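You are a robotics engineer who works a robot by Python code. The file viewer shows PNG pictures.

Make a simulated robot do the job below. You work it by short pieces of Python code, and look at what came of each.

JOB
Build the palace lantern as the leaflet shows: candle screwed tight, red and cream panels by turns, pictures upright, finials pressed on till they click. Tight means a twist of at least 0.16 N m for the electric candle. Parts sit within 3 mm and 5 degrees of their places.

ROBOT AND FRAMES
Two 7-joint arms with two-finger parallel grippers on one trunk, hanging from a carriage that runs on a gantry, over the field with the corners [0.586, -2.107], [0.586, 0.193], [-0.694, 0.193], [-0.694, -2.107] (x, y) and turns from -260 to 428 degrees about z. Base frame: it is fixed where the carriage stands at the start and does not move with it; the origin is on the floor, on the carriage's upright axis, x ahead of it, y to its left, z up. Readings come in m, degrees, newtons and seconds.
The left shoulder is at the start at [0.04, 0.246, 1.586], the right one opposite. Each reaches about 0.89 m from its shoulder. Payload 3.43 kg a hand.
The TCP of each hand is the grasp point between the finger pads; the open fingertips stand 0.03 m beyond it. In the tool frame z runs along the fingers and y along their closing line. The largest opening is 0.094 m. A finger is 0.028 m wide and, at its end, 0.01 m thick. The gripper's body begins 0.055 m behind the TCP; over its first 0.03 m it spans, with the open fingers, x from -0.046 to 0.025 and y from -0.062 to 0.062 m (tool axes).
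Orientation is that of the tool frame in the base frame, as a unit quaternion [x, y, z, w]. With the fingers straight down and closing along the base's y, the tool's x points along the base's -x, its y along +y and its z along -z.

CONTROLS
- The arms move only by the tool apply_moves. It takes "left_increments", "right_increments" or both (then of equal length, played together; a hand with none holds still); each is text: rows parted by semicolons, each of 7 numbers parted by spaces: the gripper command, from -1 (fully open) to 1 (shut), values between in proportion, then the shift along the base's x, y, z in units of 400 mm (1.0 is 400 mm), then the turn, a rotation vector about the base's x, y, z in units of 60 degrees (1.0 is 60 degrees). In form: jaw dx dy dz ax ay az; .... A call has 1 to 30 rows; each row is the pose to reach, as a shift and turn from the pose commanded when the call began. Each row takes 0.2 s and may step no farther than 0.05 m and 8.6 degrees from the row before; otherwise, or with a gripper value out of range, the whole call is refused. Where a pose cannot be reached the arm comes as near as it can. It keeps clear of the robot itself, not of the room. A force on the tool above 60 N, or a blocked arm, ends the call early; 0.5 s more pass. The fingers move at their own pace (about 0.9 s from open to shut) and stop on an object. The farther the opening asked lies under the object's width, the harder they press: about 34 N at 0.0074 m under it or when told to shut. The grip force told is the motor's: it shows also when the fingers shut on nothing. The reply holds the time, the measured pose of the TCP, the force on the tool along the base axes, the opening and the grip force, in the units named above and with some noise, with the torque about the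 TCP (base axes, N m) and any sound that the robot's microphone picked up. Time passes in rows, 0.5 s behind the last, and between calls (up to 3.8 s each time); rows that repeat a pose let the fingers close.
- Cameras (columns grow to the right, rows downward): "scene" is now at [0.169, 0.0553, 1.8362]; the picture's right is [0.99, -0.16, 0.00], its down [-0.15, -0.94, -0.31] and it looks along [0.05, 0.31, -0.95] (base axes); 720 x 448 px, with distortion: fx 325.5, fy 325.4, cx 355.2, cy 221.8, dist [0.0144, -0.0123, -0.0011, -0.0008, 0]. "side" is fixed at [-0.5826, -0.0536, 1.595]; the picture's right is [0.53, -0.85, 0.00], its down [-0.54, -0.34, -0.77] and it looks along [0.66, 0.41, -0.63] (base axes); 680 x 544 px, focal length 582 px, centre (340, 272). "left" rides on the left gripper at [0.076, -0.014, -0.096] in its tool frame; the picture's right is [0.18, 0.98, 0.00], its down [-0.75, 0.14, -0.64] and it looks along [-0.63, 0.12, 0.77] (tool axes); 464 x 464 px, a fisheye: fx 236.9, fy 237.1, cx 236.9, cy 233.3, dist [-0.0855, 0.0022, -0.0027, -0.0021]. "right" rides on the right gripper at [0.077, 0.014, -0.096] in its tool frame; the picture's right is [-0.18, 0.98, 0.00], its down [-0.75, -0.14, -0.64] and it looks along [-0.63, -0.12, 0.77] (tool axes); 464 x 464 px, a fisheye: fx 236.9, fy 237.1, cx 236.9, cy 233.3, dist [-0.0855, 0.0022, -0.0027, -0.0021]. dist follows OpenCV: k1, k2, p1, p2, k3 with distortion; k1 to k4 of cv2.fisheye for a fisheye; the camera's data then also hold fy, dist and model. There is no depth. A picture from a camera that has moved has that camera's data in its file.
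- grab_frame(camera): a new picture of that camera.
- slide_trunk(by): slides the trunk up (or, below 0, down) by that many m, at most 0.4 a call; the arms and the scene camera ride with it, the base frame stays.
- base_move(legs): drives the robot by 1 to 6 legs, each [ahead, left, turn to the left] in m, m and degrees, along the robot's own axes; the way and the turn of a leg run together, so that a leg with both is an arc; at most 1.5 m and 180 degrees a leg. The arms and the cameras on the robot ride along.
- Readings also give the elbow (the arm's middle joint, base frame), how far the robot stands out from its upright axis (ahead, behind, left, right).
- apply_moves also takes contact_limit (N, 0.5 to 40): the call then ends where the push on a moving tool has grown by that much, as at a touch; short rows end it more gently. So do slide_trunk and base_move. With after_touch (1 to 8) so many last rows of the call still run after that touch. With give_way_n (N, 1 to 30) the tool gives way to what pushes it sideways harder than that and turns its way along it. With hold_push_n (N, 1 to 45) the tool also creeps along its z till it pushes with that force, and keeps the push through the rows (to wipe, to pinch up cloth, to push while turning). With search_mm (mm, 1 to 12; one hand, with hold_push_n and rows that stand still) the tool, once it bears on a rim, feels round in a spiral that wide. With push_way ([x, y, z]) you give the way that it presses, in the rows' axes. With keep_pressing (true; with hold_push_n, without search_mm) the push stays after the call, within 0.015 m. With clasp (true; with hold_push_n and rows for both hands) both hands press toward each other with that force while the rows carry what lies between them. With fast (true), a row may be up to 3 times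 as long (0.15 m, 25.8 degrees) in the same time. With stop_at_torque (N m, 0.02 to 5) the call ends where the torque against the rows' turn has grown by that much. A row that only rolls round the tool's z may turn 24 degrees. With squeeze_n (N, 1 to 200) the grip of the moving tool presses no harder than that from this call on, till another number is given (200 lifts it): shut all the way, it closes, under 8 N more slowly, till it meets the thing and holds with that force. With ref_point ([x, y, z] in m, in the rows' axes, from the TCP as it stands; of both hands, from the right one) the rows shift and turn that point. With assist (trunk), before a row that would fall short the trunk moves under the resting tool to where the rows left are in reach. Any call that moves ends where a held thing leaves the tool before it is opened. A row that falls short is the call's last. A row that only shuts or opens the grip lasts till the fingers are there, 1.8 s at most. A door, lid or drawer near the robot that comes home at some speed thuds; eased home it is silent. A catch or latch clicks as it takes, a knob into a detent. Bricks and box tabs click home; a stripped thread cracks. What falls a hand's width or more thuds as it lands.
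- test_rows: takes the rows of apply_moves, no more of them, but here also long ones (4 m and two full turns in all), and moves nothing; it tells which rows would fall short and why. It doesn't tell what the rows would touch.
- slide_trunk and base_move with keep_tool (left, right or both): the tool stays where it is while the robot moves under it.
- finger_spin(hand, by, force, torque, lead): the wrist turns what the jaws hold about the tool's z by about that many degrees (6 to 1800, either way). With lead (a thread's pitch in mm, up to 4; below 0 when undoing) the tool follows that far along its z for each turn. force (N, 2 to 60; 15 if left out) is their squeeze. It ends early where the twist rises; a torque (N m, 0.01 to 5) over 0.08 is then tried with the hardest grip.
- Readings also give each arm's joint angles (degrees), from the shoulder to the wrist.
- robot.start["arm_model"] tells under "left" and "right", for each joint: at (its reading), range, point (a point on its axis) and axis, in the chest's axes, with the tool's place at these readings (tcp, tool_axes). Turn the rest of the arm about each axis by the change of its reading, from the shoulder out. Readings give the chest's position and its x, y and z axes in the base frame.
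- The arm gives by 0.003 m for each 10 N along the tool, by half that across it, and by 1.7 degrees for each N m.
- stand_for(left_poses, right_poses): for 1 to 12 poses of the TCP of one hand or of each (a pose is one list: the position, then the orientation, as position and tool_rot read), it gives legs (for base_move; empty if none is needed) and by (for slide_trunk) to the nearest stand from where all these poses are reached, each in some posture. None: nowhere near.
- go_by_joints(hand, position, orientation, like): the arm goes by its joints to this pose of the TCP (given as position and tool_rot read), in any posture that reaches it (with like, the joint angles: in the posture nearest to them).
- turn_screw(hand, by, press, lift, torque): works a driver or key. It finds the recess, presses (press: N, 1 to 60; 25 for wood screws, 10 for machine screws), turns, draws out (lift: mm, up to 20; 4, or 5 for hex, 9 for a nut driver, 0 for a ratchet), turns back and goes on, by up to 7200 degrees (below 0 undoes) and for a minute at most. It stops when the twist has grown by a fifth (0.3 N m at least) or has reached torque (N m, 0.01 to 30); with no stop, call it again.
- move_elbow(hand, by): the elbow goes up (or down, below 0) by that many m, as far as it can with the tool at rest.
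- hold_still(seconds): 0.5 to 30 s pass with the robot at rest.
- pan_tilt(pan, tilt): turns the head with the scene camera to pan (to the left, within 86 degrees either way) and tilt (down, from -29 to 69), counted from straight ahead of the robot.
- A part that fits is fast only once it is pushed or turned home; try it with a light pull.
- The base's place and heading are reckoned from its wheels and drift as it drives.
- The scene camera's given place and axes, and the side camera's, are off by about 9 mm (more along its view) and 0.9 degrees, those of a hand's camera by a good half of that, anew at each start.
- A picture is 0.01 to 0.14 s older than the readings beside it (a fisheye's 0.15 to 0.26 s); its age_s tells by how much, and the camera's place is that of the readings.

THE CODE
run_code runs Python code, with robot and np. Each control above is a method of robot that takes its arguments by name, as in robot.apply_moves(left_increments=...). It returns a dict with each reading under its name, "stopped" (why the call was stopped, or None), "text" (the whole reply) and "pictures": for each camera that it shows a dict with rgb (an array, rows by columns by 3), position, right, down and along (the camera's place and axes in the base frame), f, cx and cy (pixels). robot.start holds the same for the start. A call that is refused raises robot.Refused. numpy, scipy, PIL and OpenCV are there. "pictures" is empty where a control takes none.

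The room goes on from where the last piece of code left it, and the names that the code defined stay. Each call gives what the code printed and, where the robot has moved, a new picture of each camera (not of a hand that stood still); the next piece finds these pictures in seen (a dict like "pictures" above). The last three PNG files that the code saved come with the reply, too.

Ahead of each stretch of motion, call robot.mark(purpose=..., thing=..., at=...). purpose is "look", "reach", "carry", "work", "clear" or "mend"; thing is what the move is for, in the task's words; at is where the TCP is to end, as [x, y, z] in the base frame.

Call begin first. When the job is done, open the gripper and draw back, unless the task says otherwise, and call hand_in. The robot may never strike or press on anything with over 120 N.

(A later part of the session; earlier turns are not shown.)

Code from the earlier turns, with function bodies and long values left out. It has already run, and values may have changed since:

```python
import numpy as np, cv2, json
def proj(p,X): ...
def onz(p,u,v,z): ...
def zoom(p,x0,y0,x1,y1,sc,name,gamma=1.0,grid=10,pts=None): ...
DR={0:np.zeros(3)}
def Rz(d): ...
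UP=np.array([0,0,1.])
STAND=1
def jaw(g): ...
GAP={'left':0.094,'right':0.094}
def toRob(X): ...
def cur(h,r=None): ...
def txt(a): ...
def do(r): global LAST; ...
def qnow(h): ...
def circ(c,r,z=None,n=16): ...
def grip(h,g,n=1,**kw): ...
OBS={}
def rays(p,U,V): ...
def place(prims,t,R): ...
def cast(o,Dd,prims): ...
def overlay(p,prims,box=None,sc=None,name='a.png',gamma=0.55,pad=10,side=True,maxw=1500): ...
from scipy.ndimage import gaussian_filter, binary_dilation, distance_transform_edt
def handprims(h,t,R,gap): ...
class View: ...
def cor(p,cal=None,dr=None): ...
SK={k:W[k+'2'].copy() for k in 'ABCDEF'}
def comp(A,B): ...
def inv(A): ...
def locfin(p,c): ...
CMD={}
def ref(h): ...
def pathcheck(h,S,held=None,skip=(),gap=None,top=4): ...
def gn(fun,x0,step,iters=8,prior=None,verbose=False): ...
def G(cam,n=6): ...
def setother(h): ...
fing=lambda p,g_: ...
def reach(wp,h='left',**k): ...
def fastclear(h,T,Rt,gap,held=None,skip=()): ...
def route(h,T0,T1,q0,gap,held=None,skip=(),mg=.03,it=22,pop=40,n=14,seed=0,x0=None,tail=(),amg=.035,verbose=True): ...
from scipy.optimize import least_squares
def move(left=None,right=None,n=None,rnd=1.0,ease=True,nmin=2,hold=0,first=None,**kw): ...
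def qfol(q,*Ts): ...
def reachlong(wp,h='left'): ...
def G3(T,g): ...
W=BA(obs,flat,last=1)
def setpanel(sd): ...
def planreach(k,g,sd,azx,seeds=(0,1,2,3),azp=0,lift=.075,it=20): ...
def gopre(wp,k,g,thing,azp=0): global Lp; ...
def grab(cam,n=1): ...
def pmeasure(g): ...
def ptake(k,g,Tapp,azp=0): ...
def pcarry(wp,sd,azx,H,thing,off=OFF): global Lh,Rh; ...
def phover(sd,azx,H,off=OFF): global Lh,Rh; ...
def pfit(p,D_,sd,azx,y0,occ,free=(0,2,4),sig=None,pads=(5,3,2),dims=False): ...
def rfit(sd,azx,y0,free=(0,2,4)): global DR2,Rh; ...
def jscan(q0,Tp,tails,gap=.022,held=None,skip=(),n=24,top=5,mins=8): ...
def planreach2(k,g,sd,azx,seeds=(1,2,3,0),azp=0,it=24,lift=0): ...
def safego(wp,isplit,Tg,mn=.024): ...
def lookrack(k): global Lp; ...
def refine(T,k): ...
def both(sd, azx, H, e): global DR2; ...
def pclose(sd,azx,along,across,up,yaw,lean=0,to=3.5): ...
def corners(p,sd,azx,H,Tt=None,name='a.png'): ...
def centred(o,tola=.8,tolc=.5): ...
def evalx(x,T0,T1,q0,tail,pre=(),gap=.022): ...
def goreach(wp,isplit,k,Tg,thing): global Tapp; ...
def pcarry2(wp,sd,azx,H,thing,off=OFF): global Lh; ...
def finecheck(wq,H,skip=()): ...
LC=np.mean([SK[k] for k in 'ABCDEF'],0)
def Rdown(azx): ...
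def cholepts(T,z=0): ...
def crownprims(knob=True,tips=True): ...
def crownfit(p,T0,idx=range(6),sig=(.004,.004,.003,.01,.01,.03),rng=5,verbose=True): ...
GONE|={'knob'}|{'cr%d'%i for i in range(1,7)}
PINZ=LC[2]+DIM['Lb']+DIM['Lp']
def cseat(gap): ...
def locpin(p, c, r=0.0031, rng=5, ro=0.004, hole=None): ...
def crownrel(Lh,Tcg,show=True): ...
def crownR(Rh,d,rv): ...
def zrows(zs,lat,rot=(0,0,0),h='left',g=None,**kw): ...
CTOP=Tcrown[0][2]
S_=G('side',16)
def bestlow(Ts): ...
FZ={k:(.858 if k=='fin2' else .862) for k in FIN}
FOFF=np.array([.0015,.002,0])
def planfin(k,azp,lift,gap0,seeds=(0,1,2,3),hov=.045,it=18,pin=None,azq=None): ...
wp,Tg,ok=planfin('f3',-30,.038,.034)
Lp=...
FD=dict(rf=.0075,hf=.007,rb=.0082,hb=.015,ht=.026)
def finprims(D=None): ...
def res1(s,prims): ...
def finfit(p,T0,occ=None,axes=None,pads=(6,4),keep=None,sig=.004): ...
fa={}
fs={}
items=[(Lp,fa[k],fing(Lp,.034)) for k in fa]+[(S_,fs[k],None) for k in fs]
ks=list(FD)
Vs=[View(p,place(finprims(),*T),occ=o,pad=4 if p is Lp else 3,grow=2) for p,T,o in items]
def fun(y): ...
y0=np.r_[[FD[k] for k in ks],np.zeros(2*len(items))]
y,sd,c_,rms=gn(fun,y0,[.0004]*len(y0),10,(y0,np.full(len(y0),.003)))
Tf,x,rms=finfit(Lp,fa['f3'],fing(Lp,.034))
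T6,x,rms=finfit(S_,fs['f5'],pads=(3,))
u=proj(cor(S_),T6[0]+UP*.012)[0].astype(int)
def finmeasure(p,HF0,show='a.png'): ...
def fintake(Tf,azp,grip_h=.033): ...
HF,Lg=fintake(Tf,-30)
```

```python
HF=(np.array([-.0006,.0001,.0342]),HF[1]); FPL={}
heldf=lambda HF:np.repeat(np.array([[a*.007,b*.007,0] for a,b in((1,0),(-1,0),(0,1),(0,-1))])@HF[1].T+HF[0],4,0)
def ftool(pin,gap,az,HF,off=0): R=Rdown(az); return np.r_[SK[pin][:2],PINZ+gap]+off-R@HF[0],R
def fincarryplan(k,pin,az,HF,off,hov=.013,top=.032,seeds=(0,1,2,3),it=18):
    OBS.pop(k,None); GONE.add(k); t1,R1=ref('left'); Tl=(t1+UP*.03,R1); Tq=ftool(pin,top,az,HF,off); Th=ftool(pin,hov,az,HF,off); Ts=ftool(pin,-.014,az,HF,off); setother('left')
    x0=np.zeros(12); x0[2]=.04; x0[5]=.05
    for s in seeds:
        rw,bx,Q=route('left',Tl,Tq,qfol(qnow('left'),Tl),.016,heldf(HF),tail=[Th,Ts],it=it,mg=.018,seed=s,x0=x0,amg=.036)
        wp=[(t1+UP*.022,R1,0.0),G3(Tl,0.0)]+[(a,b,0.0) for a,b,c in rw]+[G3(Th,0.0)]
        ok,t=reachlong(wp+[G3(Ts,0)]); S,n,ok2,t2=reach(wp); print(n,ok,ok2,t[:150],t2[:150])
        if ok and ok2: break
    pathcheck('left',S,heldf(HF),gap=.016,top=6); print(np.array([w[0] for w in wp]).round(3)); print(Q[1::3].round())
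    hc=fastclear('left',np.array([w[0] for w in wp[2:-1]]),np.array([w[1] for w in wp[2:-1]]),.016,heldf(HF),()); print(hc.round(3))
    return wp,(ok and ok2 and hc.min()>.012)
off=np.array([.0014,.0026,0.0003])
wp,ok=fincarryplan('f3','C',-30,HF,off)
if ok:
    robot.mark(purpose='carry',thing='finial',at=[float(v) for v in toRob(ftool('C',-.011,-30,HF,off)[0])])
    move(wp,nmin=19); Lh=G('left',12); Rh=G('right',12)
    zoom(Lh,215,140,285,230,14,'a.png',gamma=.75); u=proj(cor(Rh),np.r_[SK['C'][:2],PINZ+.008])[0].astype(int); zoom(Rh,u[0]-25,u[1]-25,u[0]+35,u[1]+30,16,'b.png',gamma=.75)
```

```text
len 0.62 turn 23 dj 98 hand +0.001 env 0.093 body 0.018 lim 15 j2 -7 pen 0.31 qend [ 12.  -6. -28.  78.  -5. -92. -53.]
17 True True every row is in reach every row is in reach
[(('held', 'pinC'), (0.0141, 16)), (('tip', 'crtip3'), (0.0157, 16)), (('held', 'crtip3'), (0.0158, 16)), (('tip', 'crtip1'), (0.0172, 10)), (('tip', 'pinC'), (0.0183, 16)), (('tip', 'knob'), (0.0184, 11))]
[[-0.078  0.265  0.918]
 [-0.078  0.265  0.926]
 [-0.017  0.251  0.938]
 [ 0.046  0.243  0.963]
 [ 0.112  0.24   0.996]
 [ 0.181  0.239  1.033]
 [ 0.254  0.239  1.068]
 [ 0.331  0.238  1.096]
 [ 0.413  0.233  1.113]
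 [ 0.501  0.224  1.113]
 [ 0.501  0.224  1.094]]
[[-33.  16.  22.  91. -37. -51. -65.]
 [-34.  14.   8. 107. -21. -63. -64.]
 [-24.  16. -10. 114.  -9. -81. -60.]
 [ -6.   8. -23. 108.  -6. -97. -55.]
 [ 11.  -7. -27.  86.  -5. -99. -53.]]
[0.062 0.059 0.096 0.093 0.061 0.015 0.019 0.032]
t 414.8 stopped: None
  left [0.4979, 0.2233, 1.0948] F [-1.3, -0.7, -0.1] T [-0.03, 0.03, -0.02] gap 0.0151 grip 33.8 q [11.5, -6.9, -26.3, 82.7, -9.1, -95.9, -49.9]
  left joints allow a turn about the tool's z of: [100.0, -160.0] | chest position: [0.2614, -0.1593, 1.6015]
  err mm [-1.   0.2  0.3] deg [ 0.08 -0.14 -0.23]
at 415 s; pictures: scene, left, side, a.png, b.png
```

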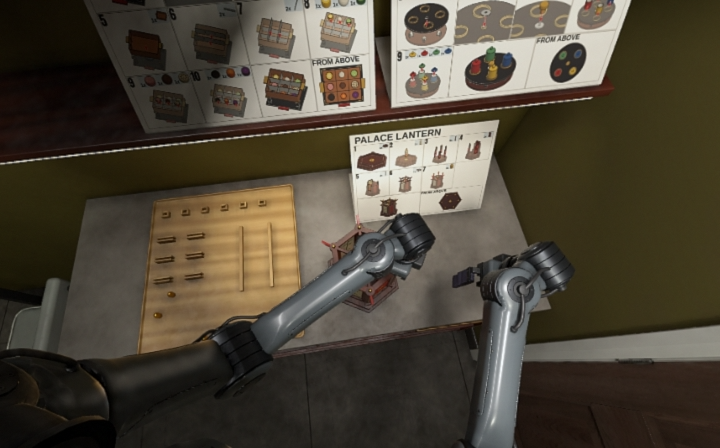

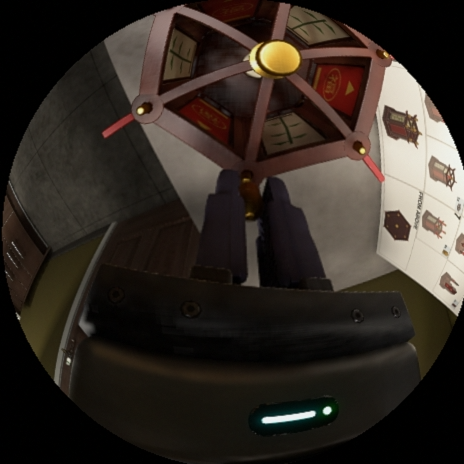

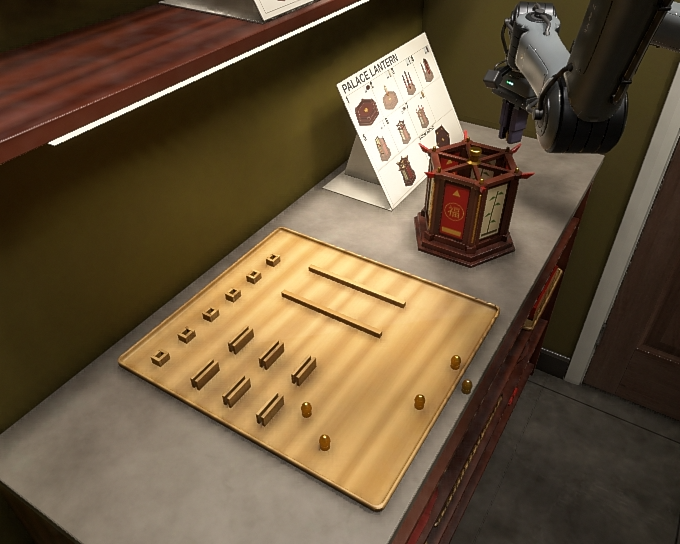

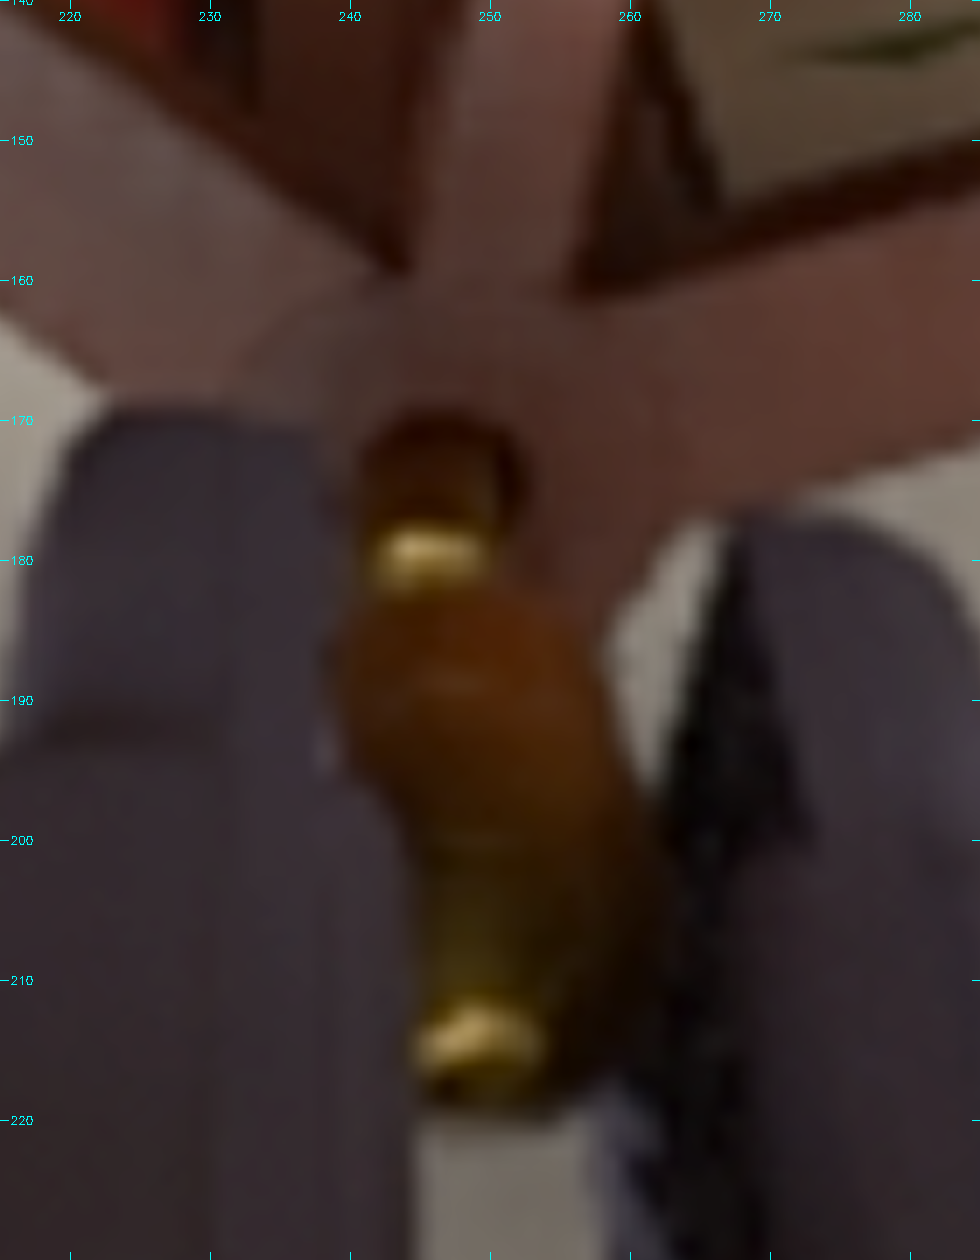

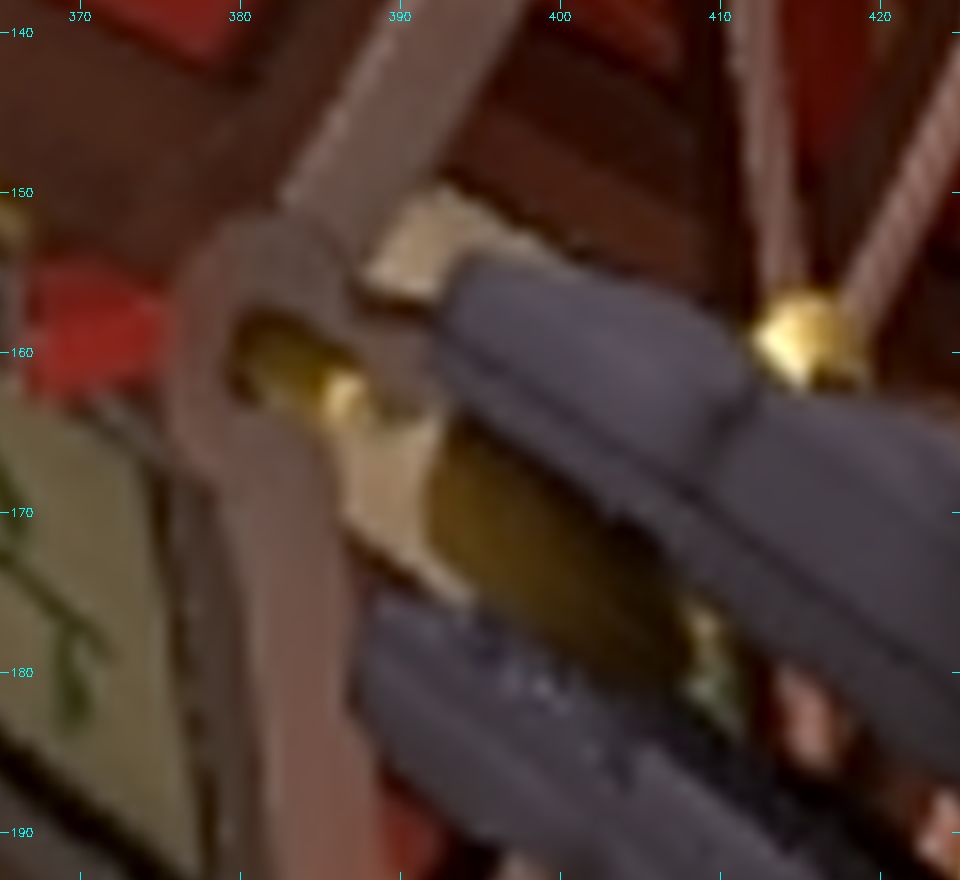

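```python
def locdisc(p,c,r=.0026,rng=5,occ=None,ro=.0042):
    q=cor(p); uv0=proj(q,c)[0]; ss=5; o=proj(q,circ(c,ro,n=24)); x0,y0=np.floor(o.min(0)-3).astype(int); x1,y1=np.ceil(o.max(0)+3).astype(int)
    U,V=np.meshgrid(np.arange(x0,x1,1/ss),np.arange(y0,y1,1/ss)); fill=lambda P:cv2.fillConvexPoly(np.zeros(U.shape,np.uint8),np.round((P-[x0,y0])*ss*16).astype(np.int32),1,shift=4)>0
    a=gaussian_filter(fill(proj(q,circ(c,r,n=24))).astype(float),.8*ss); m=fill(o); g=(p['rgb'][...,1].astype(np.float32)/255)**0.7; ok=np.ones(g.shape,np.float32)
    if occ:
        UU,VV=np.meshgrid(np.arange(x0-8,x1+8,dtype=float),np.arange(y0-8,y1+8,dtype=float)); io,_=cast(q['position'],rays(q,UU,VV).reshape(-1,3).astype(np.float32),occ)
        ok[y0-8:y1+8,x0-8:x1+8]=(io.reshape(UU.shape)==0)
    Um=U[m].astype(np.float32)[None]; Vm=V[m].astype(np.float32)[None]; am=a[m]
    def sc(d):
        y=cv2.remap(g,Um+np.float32(d[0]),Vm+np.float32(d[1]),cv2.INTER_CUBIC)[0]; w=cv2.remap(ok,Um+np.float32(d[0]),Vm+np.float32(d[1]),cv2.INTER_LINEAR)[0]>.99
        if w.mean()<.35: return 9
        cc=np.corrcoef(y[w],am[w])[0,1]; return -cc*y[w].std()**.3
    d=min([(a_,b) for a_ in np.arange(-rng,rng+.1,.5) for b in np.arange(-rng,rng+.1,.5)],key=sc); d=min([(d[0]+a_,d[1]+b) for a_ in np.arange(-.5,.51,.1) for b in np.arange(-.5,.51,.1)],key=sc)
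    return uv0+d,sc(d)
PINT={k:np.r_[SK[k][:2],PINZ] for k in 'ABCDEF'}
def pinrel(Lh,pin,HF,off,show=True):
    q=cor(Lh); Tt=cur('left'); Tfin=comp(Tt,HF); occ=place(finprims(),*Tfin)+handprims('left',*Tt,.016); ob={}
    for k in 'ABCDEF':
        c=(PINT[k]+off) if k not in FPL else None
        if c is None: continue
        u=proj(q,c)[0]
        if np.hypot(u[0]-232,u[1]-232)>205: continue
        if k!=pin and cast(q['position'],((c-q['position'])/np.linalg.norm(c-q['position']))[None].astype(np.float32),occ+[('box',Tt[0]+Tt[1]@np.array([-.0105,0,-.09]),Tt[1],np.array([.04,.07,.04]))])[0][0]>0: continue
        ob[k]=locdisc(Lh,c,occ=occ if k==pin else None,rng=4.5)
    # knob top as a further point
    def f(x): return np.r_[np.concatenate([(proj(q,LC+Rz(np.degrees(x[3]))@(PINT[k]-LC)+x[:3])[0]-ob[k][0])/.45 for k in ob]),(x[:3]-off)/[.003,.003,.0009],x[3]/.006]
    s=least_squares(f,np.r_[off,0],loss='soft_l1'); z=PINZ+s.x[2]; Pa=onz(q,*ob[pin][0],z); d=Tfin[0]-Pa; dt=Tt[1].T@d
    print({k:(v[0].round(1).tolist(),round(v[1],2)) for k,v in ob.items()}); print('lantern shift',(s.x[:3]*1000).round(2),'yaw %.2f'%np.degrees(s.x[3]),'res',(f(s.x)[:2*len(ob)]*.45).round(2))
    print('pin apparent-model',((Pa-PINT[pin])*1000).round(2),'| finial foot - pin top: world',(d*1000).round(2),'tool xy',(dt[:2]*1000).round(2))
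    if show:
        pr=[('cyl',Pa-UP*.0055,np.eye(3),np.array([.0031,.0031,.0055]))]; u=ob[pin][0].astype(int)
        overlay(Lh,pr+place(finprims(),*Tfin),name='a.png',box=(u[0]-20,u[1]-16,u[0]+26,u[1]+44),sc=15)
    return d,Pa
d,Pa=pinrel(Lh,'C',HF,off)
def pinrelR(Rh,pin,d,HF):
    Tt=cur('left'); q=cor(Rh); uv,s_=locdisc(Rh,PINT[pin]+[.001,.0015,.0003],rng=3); Pr=onz(q,*uv,PINZ); Tfin=(Pr+d,np.eye(3)); Ttr=(Tt[0]+Tfin[0]-comp(Tt,HF)[0],Tt[1]); u=uv.astype(int)
    overlay(Rh,[('cyl',Pr-UP*.0055,np.eye(3),np.array([.0031,.0031,.0055]))]+place(finprims()[:3],*Tfin)+handprims('left',*Ttr,.0151)[:4],name='b.png',box=(u[0]-10,u[1]-14,u[0]+30,u[1]+28),sc=18)
pinrelR(Rh,'C',d,HF)
```

```text
{'B': ([362.3, 150.4], np.float64(-0.56)), 'C': ([245.7, 181.1], np.float64(-0.5)), 'D': ([139.9, 110.3], np.float64(-0.55))}
lantern shift [ 0.55  2.56 -0.07] yaw -0.04 res [-0.16 -0.02  0.32  0.17 -0.19 -0.13]
pin apparent-model [ 0.33  2.36 -0.07] | finial foot - pin top: world [ 0.2   0.46 13.7 ] tool xy [0.04 0.53]
at 415 s; pictures: a.png, b.png
```

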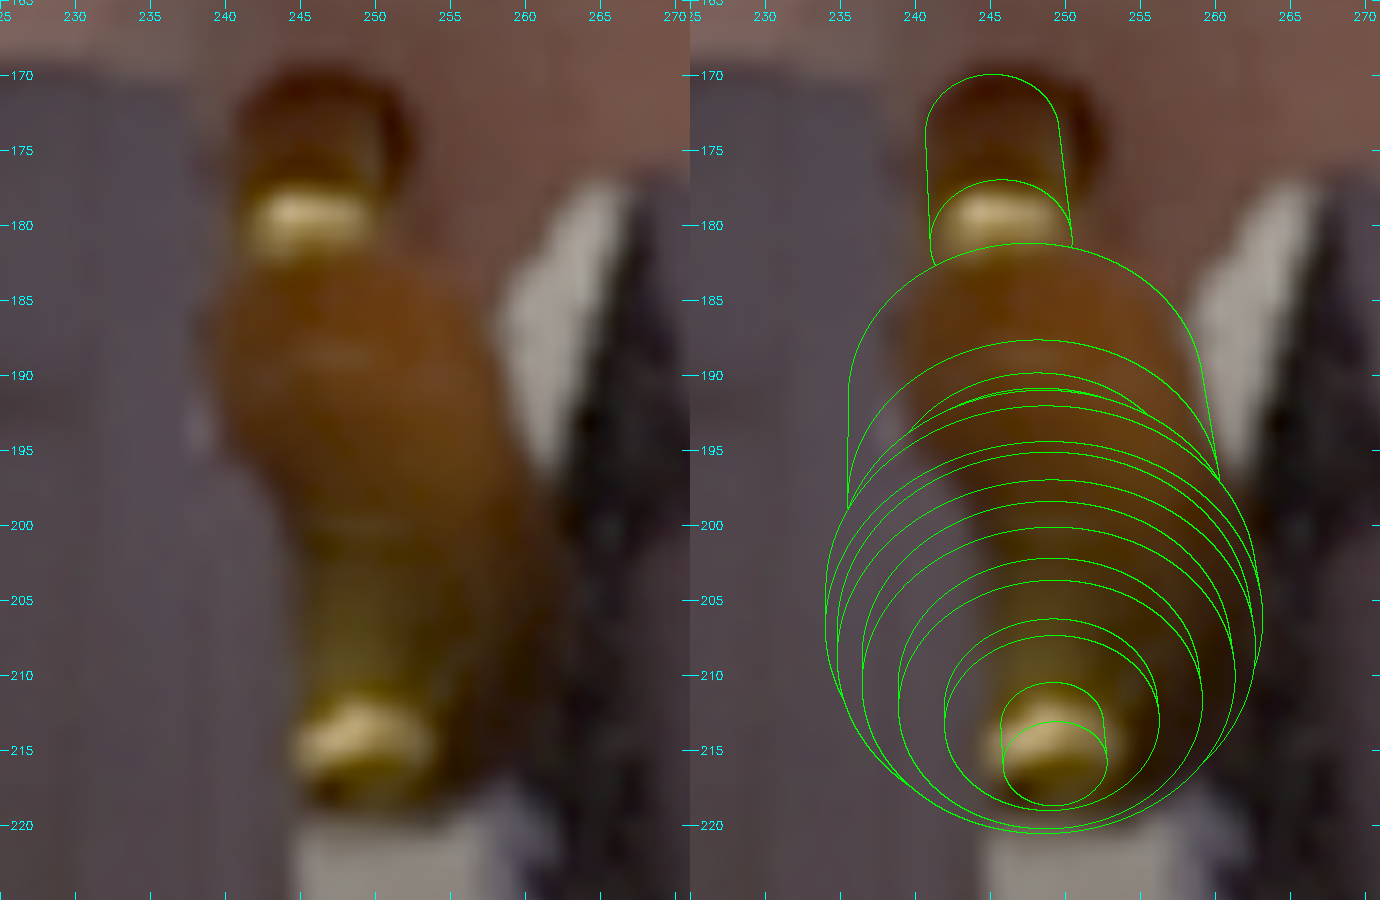

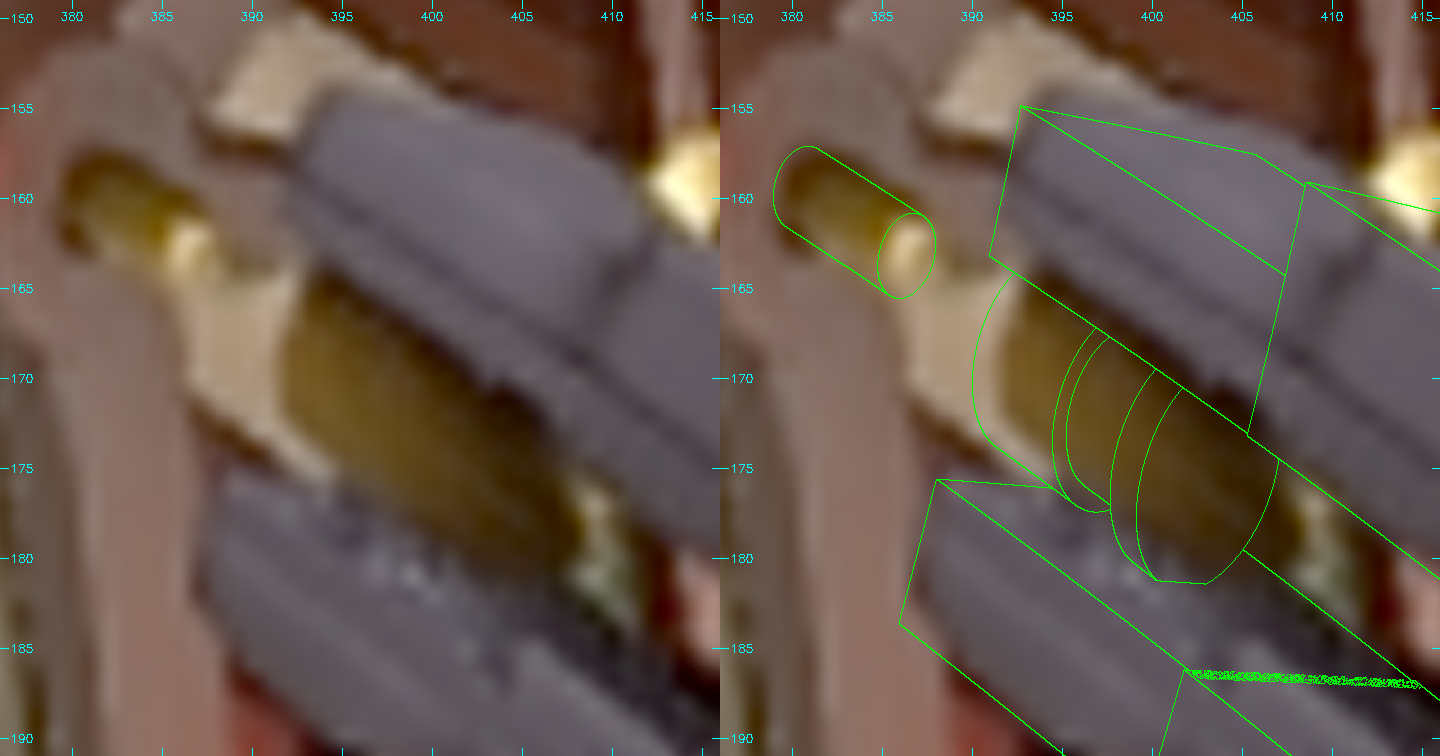

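```python
HF=(np.array([-.00025,.0001,.0336]),HF[1]); Tt=cur('left'); d=comp(Tt,HF)[0]-Pa; print(d*1000)
robot.mark(purpose='work',thing='finial',at=[float(v) for v in toRob(ftool('C',-.011,-30,HF,off)[0])])
def finzs(h):
    zs=[-(h-9.5),-(h-5.5),-(h-3),-(h-1.6),-(h-.7),-h,-(h+.7),-(h+1.4),-(h+2.2),-(h+3.2),-(h+4.5),-(h+6),-(h+7.3),-(h+8.4),-(h+9.3),-(h+10),-(h+10.7),-(h+11.4),-(h+12.1),-(h+12.8)]
    return zs
h=d[2]*1000; r,m=zrows(finzs(h),-.65*d[:2]*1000,contact_limit=3.5); print('below pin top',-m[2]-h); print([l for l in r['text'].split('\n') if 'sound' in l.lower() or 'click' in l.lower()])
Lh=G('left',12); Rh=G('right',12)
zoom(Lh,215,150,285,230,12,'a.png',gamma=.7); u=proj(cor(Rh),PINT['C'])[0].astype(int); zoom(Rh,u[0]-20,u[1]-20,u[0]+25,u[1]+25,18,'b.png',gamma=.7)
```

```text
[-0.1049  0.6364 14.3022]
t 418.7 stopped: stopped in row 17 (left hand): the force on the tool changed by as much as was asked; the commanded pose now lies on the row's line, as far along as the tool got
  left [0.4983, 0.2223, 1.0719] F [0.0, -0.2, -1.4] T [0.04, -0.02, 0.0] gap 0.0151 grip 34.5 q [11.8, -6.5, -26.9, 78.8, -9.1, -92.2, -49.4]
  left joints allow a turn about the tool's z of: [260.0, -110.0] | chest position: [0.2614, -0.1593, 1.6015] | heard: snap
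  moved mm [  0.4  -1.  -22.9]
below pin top 8.59778362961583
[]
at 419 s; pictures: scene, left, side, a.png, b.png
```

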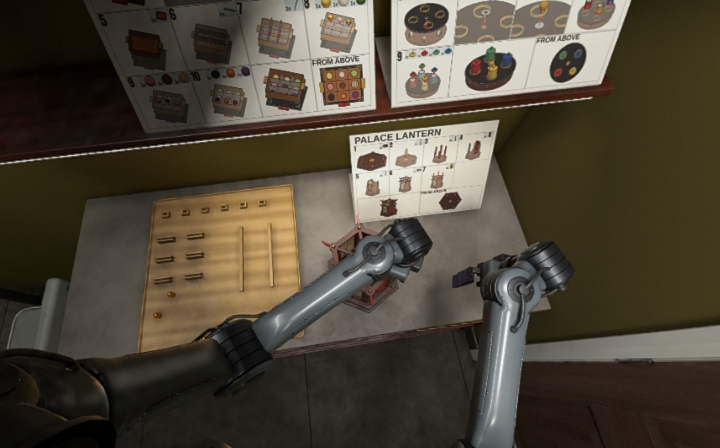

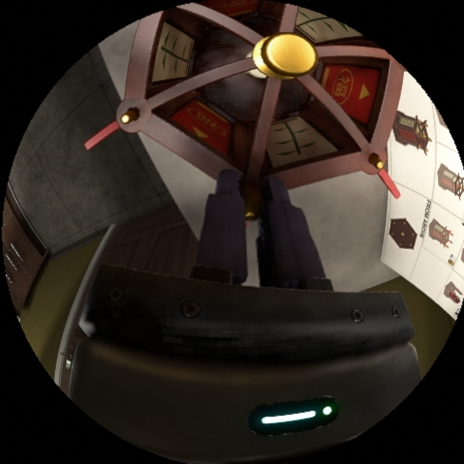

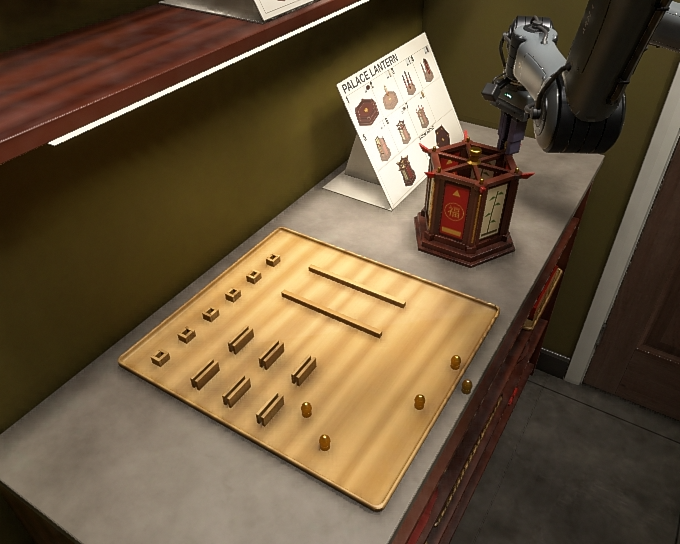

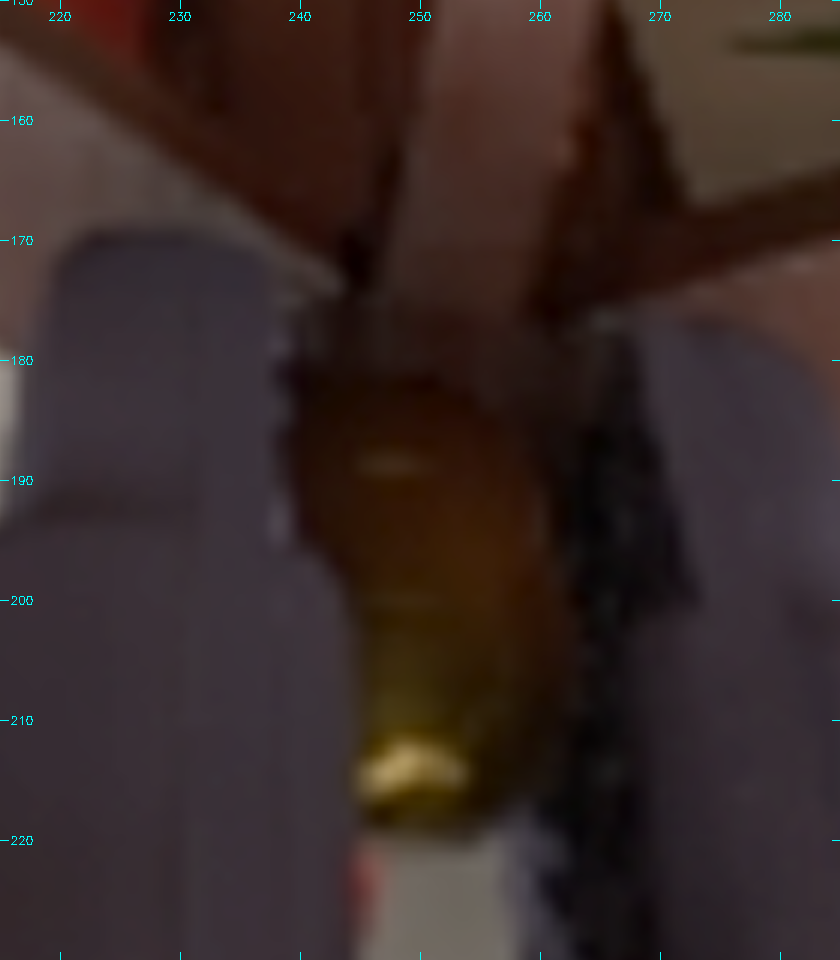

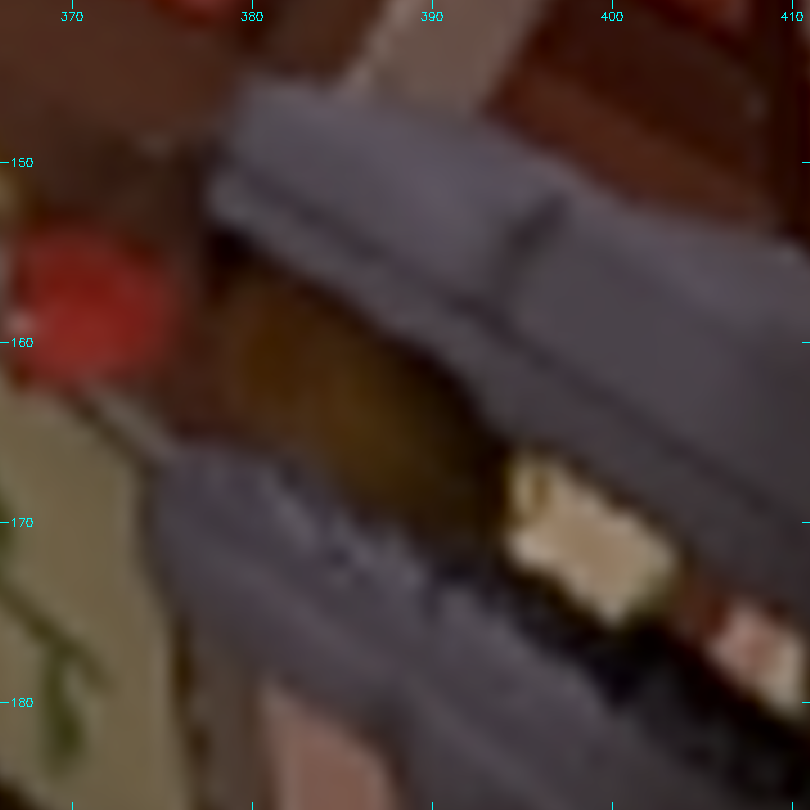

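```python
print([l for l in r['text'].split('\n') if 'snap' in l.lower()])
r1,m1=zrows([-.7,-1.4,-2.1,-2.8,-3.5,-4.2,-4.9],(0,0),contact_limit=10); print([l for l in r1['text'].split('\n') if 'heard' in l.lower() or 'force' in l.lower()])
Lh=G('left',8); Rh1=G('right',8)
```

```text
['heard: snap']
t 420.8 stopped: stopped in row 7 (left hand): the force on the tool changed by as much as was asked; the commanded pose now lies on the row's line, as far along as the tool got
  left [0.4985, 0.2231, 1.0712] F [0.4, 0.0, 0.0] T [0.02, -0.02, 0.0] gap 0.0151 grip 34.2 q [11.9, -6.5, -27.0, 78.7, -9.1, -92.1, -49.3]
  left joints allow a turn about the tool's z of: [260.0, -110.0] | chest position: [0.2614, -0.1593, 1.6015]
  moved mm [ 0.2  0.8 -0.7]
['left_contact_force: [0.4, 0.0, 0.0]', 'left_gripper_force: 34.2', 'right_contact_force: [0.4, 0.0, 0.2]', 'right_gripper_force: 0.2', "stopped in row 7 (left hand): the force on the tool changed by as much as was asked; the commanded pose now lies on the row's line, as far along as the tool got"]
at 421 s; pictures: scene, side
```

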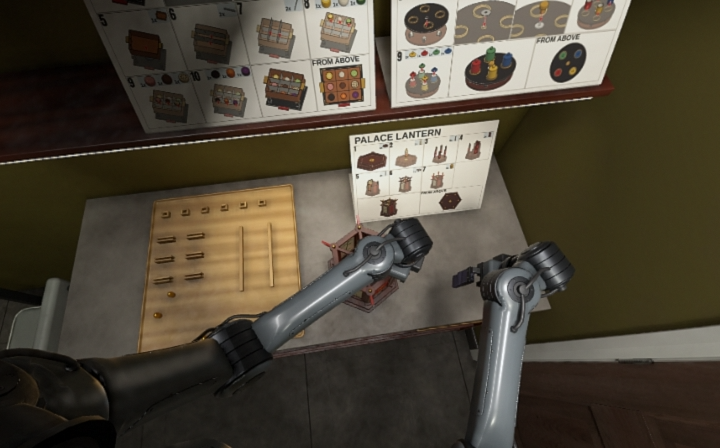

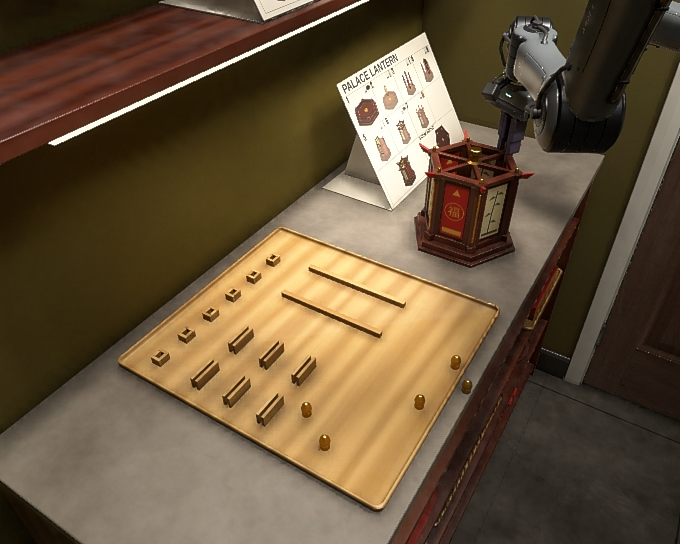

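```python
r2,m2=zrows([.6,1.2,1.6,1.6,1.6,1.6,1.6],(0,0),contact_limit=3.5); print([l for l in r2['text'].split('\n') if 'heard' in l.lower() or 'force' in l.lower()])
Rh2=G('right',8); u=proj(cor(Rh),PINT['C'])[0].astype(int)
a=Rh1['rgb'].astype(float); b=Rh2['rgb'].astype(float); df=np.clip(128+3*(b-a),0,255).astype(np.uint8)
from PIL import Image
Image.fromarray(np.concatenate([cv2.resize(x[70:250,300:464].astype(np.uint8),None,fx=5,fy=5,interpolation=cv2.INTER_CUBIC) for x in (b,df)],1)).save('a.png')
```

```text
t 422.4 stopped: None
  left [0.4985, 0.2228, 1.0719] F [0.4, 0.2, -2.0] T [0.01, -0.02, 0.03] gap 0.0151 grip 34.0 q [11.8, -6.5, -26.9, 79.0, -9.1, -92.2, -49.3]
  left joints allow a turn about the tool's z of: [260.0, -110.0] | chest position: [0.2614, -0.1593, 1.6015]
  moved mm [-0.  -0.3  0.7]
['left_contact_force: [0.4, 0.2, -2.0]', 'left_mean force: [-0.03, 0.28, -1.62]', 'left_gripper_force: 34.0', 'right_contact_force: [-0.1, 0.5, 0.0]', 'right_mean force: [0.17, -0.17, -0.23]', 'right_gripper_force: 0.1']
at 422 s; pictures: scene, side, a.png
```

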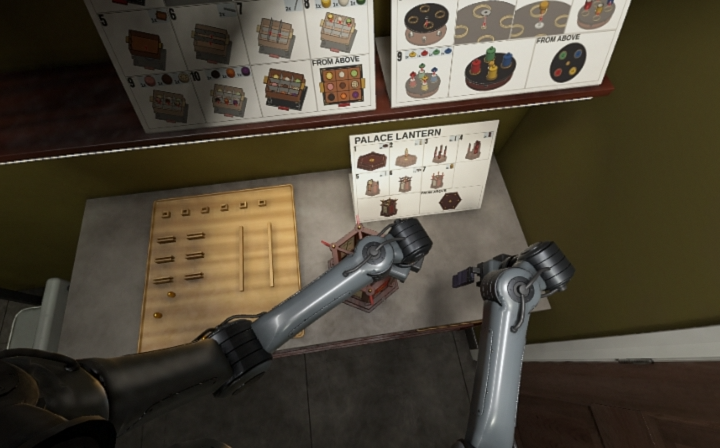

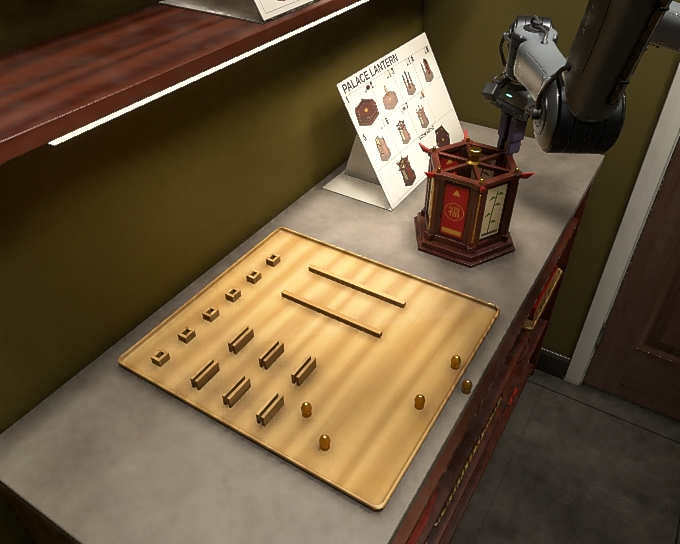

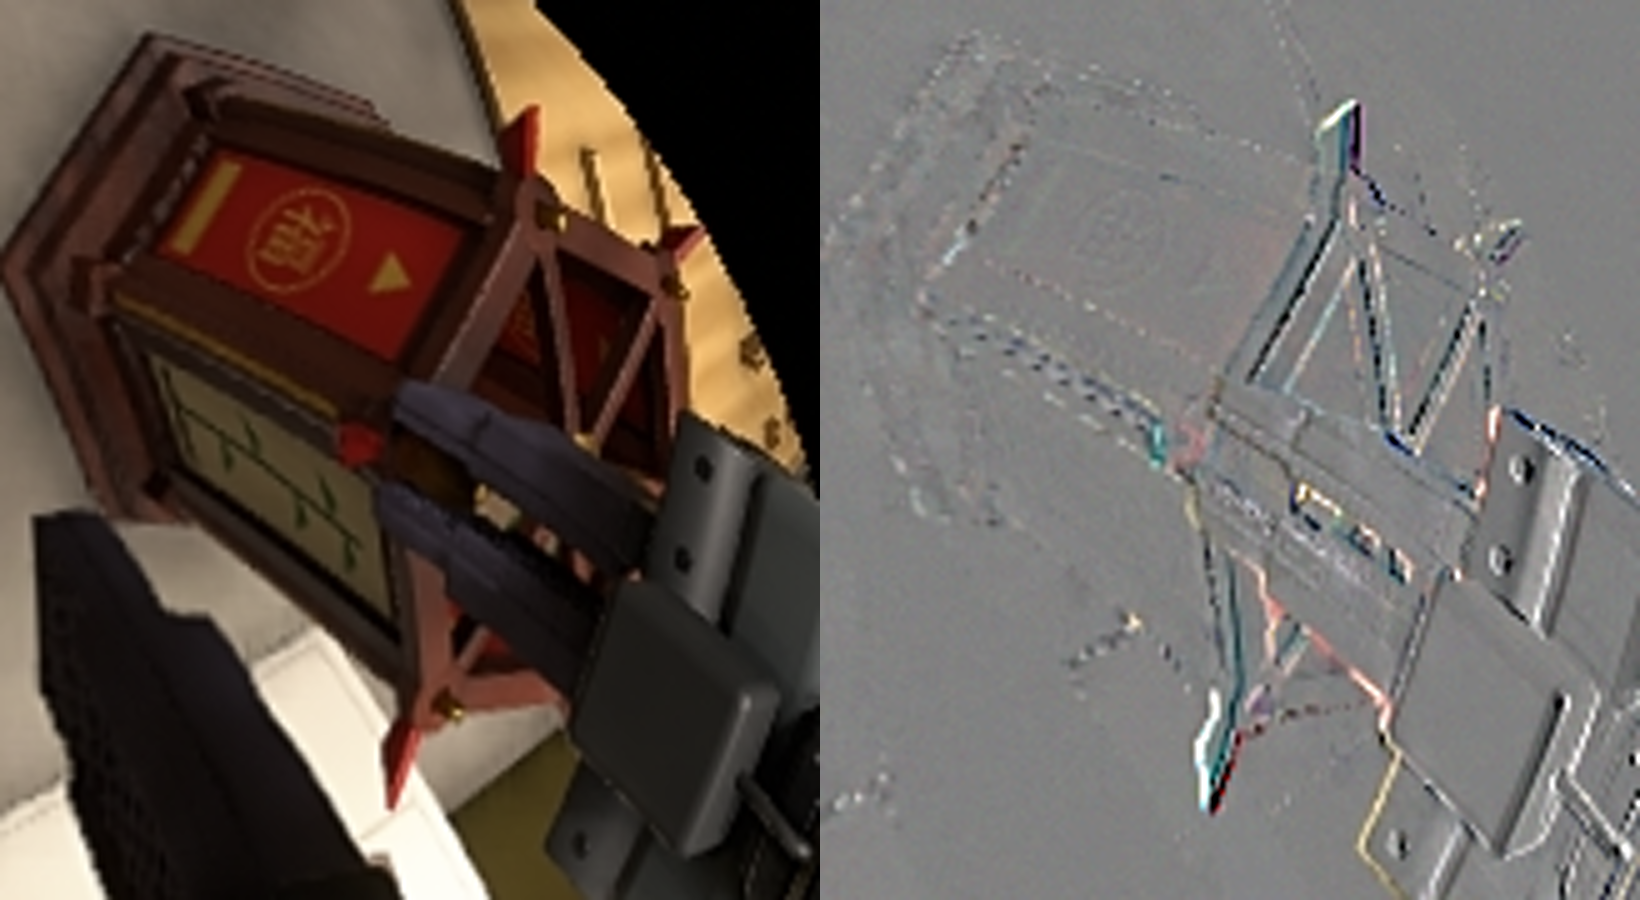

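```python
def finrelease(pin,down=1.4,gap=.028):
    Z=Rz(-np.degrees(DR[STAND][2])); rows=[np.r_[jaw(0.0),0,0,-down/400,0,0,0],np.r_[jaw(gap),0,0,-down/400,0,0,0]]
    robot.mark(purpose='clear',thing='finial',at=[float(v) for v in toRob(cur('left')[0]+UP*.036)])
    r=robot.apply_moves(left_increments=txt(np.array(rows))); do(r); GAP['left']=gap; CMD.pop('left',None)
    FPL[pin]=(np.r_[SK[pin][:2],CTOP],np.eye(3)); OBS['fin'+pin]=(FPL[pin][0]+UP*.013,np.eye(3),np.array([.0085,.0085,.0135]))
def finlook(k,p=None):
    global Lp
    Lp=p or G('left',12); uv,_,_=locfin(Lp,W[k]+FOFF); c=onz(cor(Lp),uv[0],uv[1],FZ[k]+.0115)
    Tf,x,rms=finfit(Lp,(np.r_[c[:2],FZ[k]],np.eye(3)),fing(Lp,.034)); print('apparent-model',((Tf[0]-W[k])[:2]*1000).round(2),'rms %.3f'%rms)
    u=proj(cor(Lp),Tf[0]+UP*.012)[0].astype(int); overlay(Lp,place(finprims(),*Tf),name='a.png',box=(u[0]-22,u[1]-24,u[0]+22,u[1]+24),sc=12); return Tf
finrelease('C')
wp,Tg,ok=planfin('f4',0,.038,.028)
if ok:
    robot.mark(purpose='reach',thing='finial',at=[float(v) for v in toRob(Tg[0])])
    move(wp); Tf=finlook('f4'); Rh=G('right',10); zoom(Rh,350,70,464,250,8,'b.png',gamma=.8)
```

```text
t 423.2 stopped: None
  left [0.4983, 0.2228, 1.0717] F [0.1, 0.3, -0.3] T [0.01, -0.03, -0.01] gap 0.0284 grip 0.0 q [11.8, -6.4, -27.0, 78.8, -9.1, -92.1, -49.3]
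  left joints allow a turn about the tool's z of: [260.0, -110.0] | chest position: [0.2614, -0.1593, 1.6016]
len 0.67 turn 48 dj 120 hand +0.001 env 0.046 body 0.056 lim 15 j2 1 pen 0.06 qend [-22.  26.  31.  58. -45. -41. -47.]
18 True True every row is in reach every row is in reach
[(('tip', 'finC'), (0.0052, 0)), (('tip', 'crtip1'), (0.018, 4)), (('tip', 'knob'), (0.0207, 2)), (('tip', 'crtip3'), (0.0212, 0)), (('tip', 'pinC'), (0.0225, 0))]
[[ 0.5    0.224  1.1  ]
 [ 0.5    0.224  1.11 ]
 [ 0.408  0.236  1.113]
 [ 0.316  0.248  1.099]
 [ 0.224  0.258  1.071]
 [ 0.136  0.267  1.037]
 [ 0.054  0.275  1.   ]
 [-0.021  0.28   0.969]
 [-0.086  0.284  0.946]
 [-0.139  0.285  0.94 ]]
[[  2.   9. -30. 103.  -6. -99. -40.]
 [-16.  27. -23. 115.  -4. -87. -37.]
 [-34.  24.   2. 110. -13. -66. -46.]
 [-35.  21.  23.  92. -35. -50. -46.]
 [-26.  25.  37.  70. -54. -46. -39.]]
[0.021 0.022 0.079 0.125 0.091 0.066 0.037 0.028]
t 427.2 stopped: None
  left [-0.1386, 0.2818, 0.9406] F [-0.2, 0.6, 0.6] T [0.01, -0.04, -0.03] gap 0.0334 grip 0.0 q [-26.9, 25.8, 35.0, 70.1, -54.7, -45.2, -36.7]
  left joints allow a turn about the tool's z of: [190.0, -360.0] | chest position: [0.2614, -0.1593, 1.6017]
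  err mm [ 2.1 -1.   0.6] deg [-0.34  0.11 -0.1 ]
apparent-model [3.78 2.39] rms 0.044
at 427 s; pictures: scene, left, side, a.png, b.png
```

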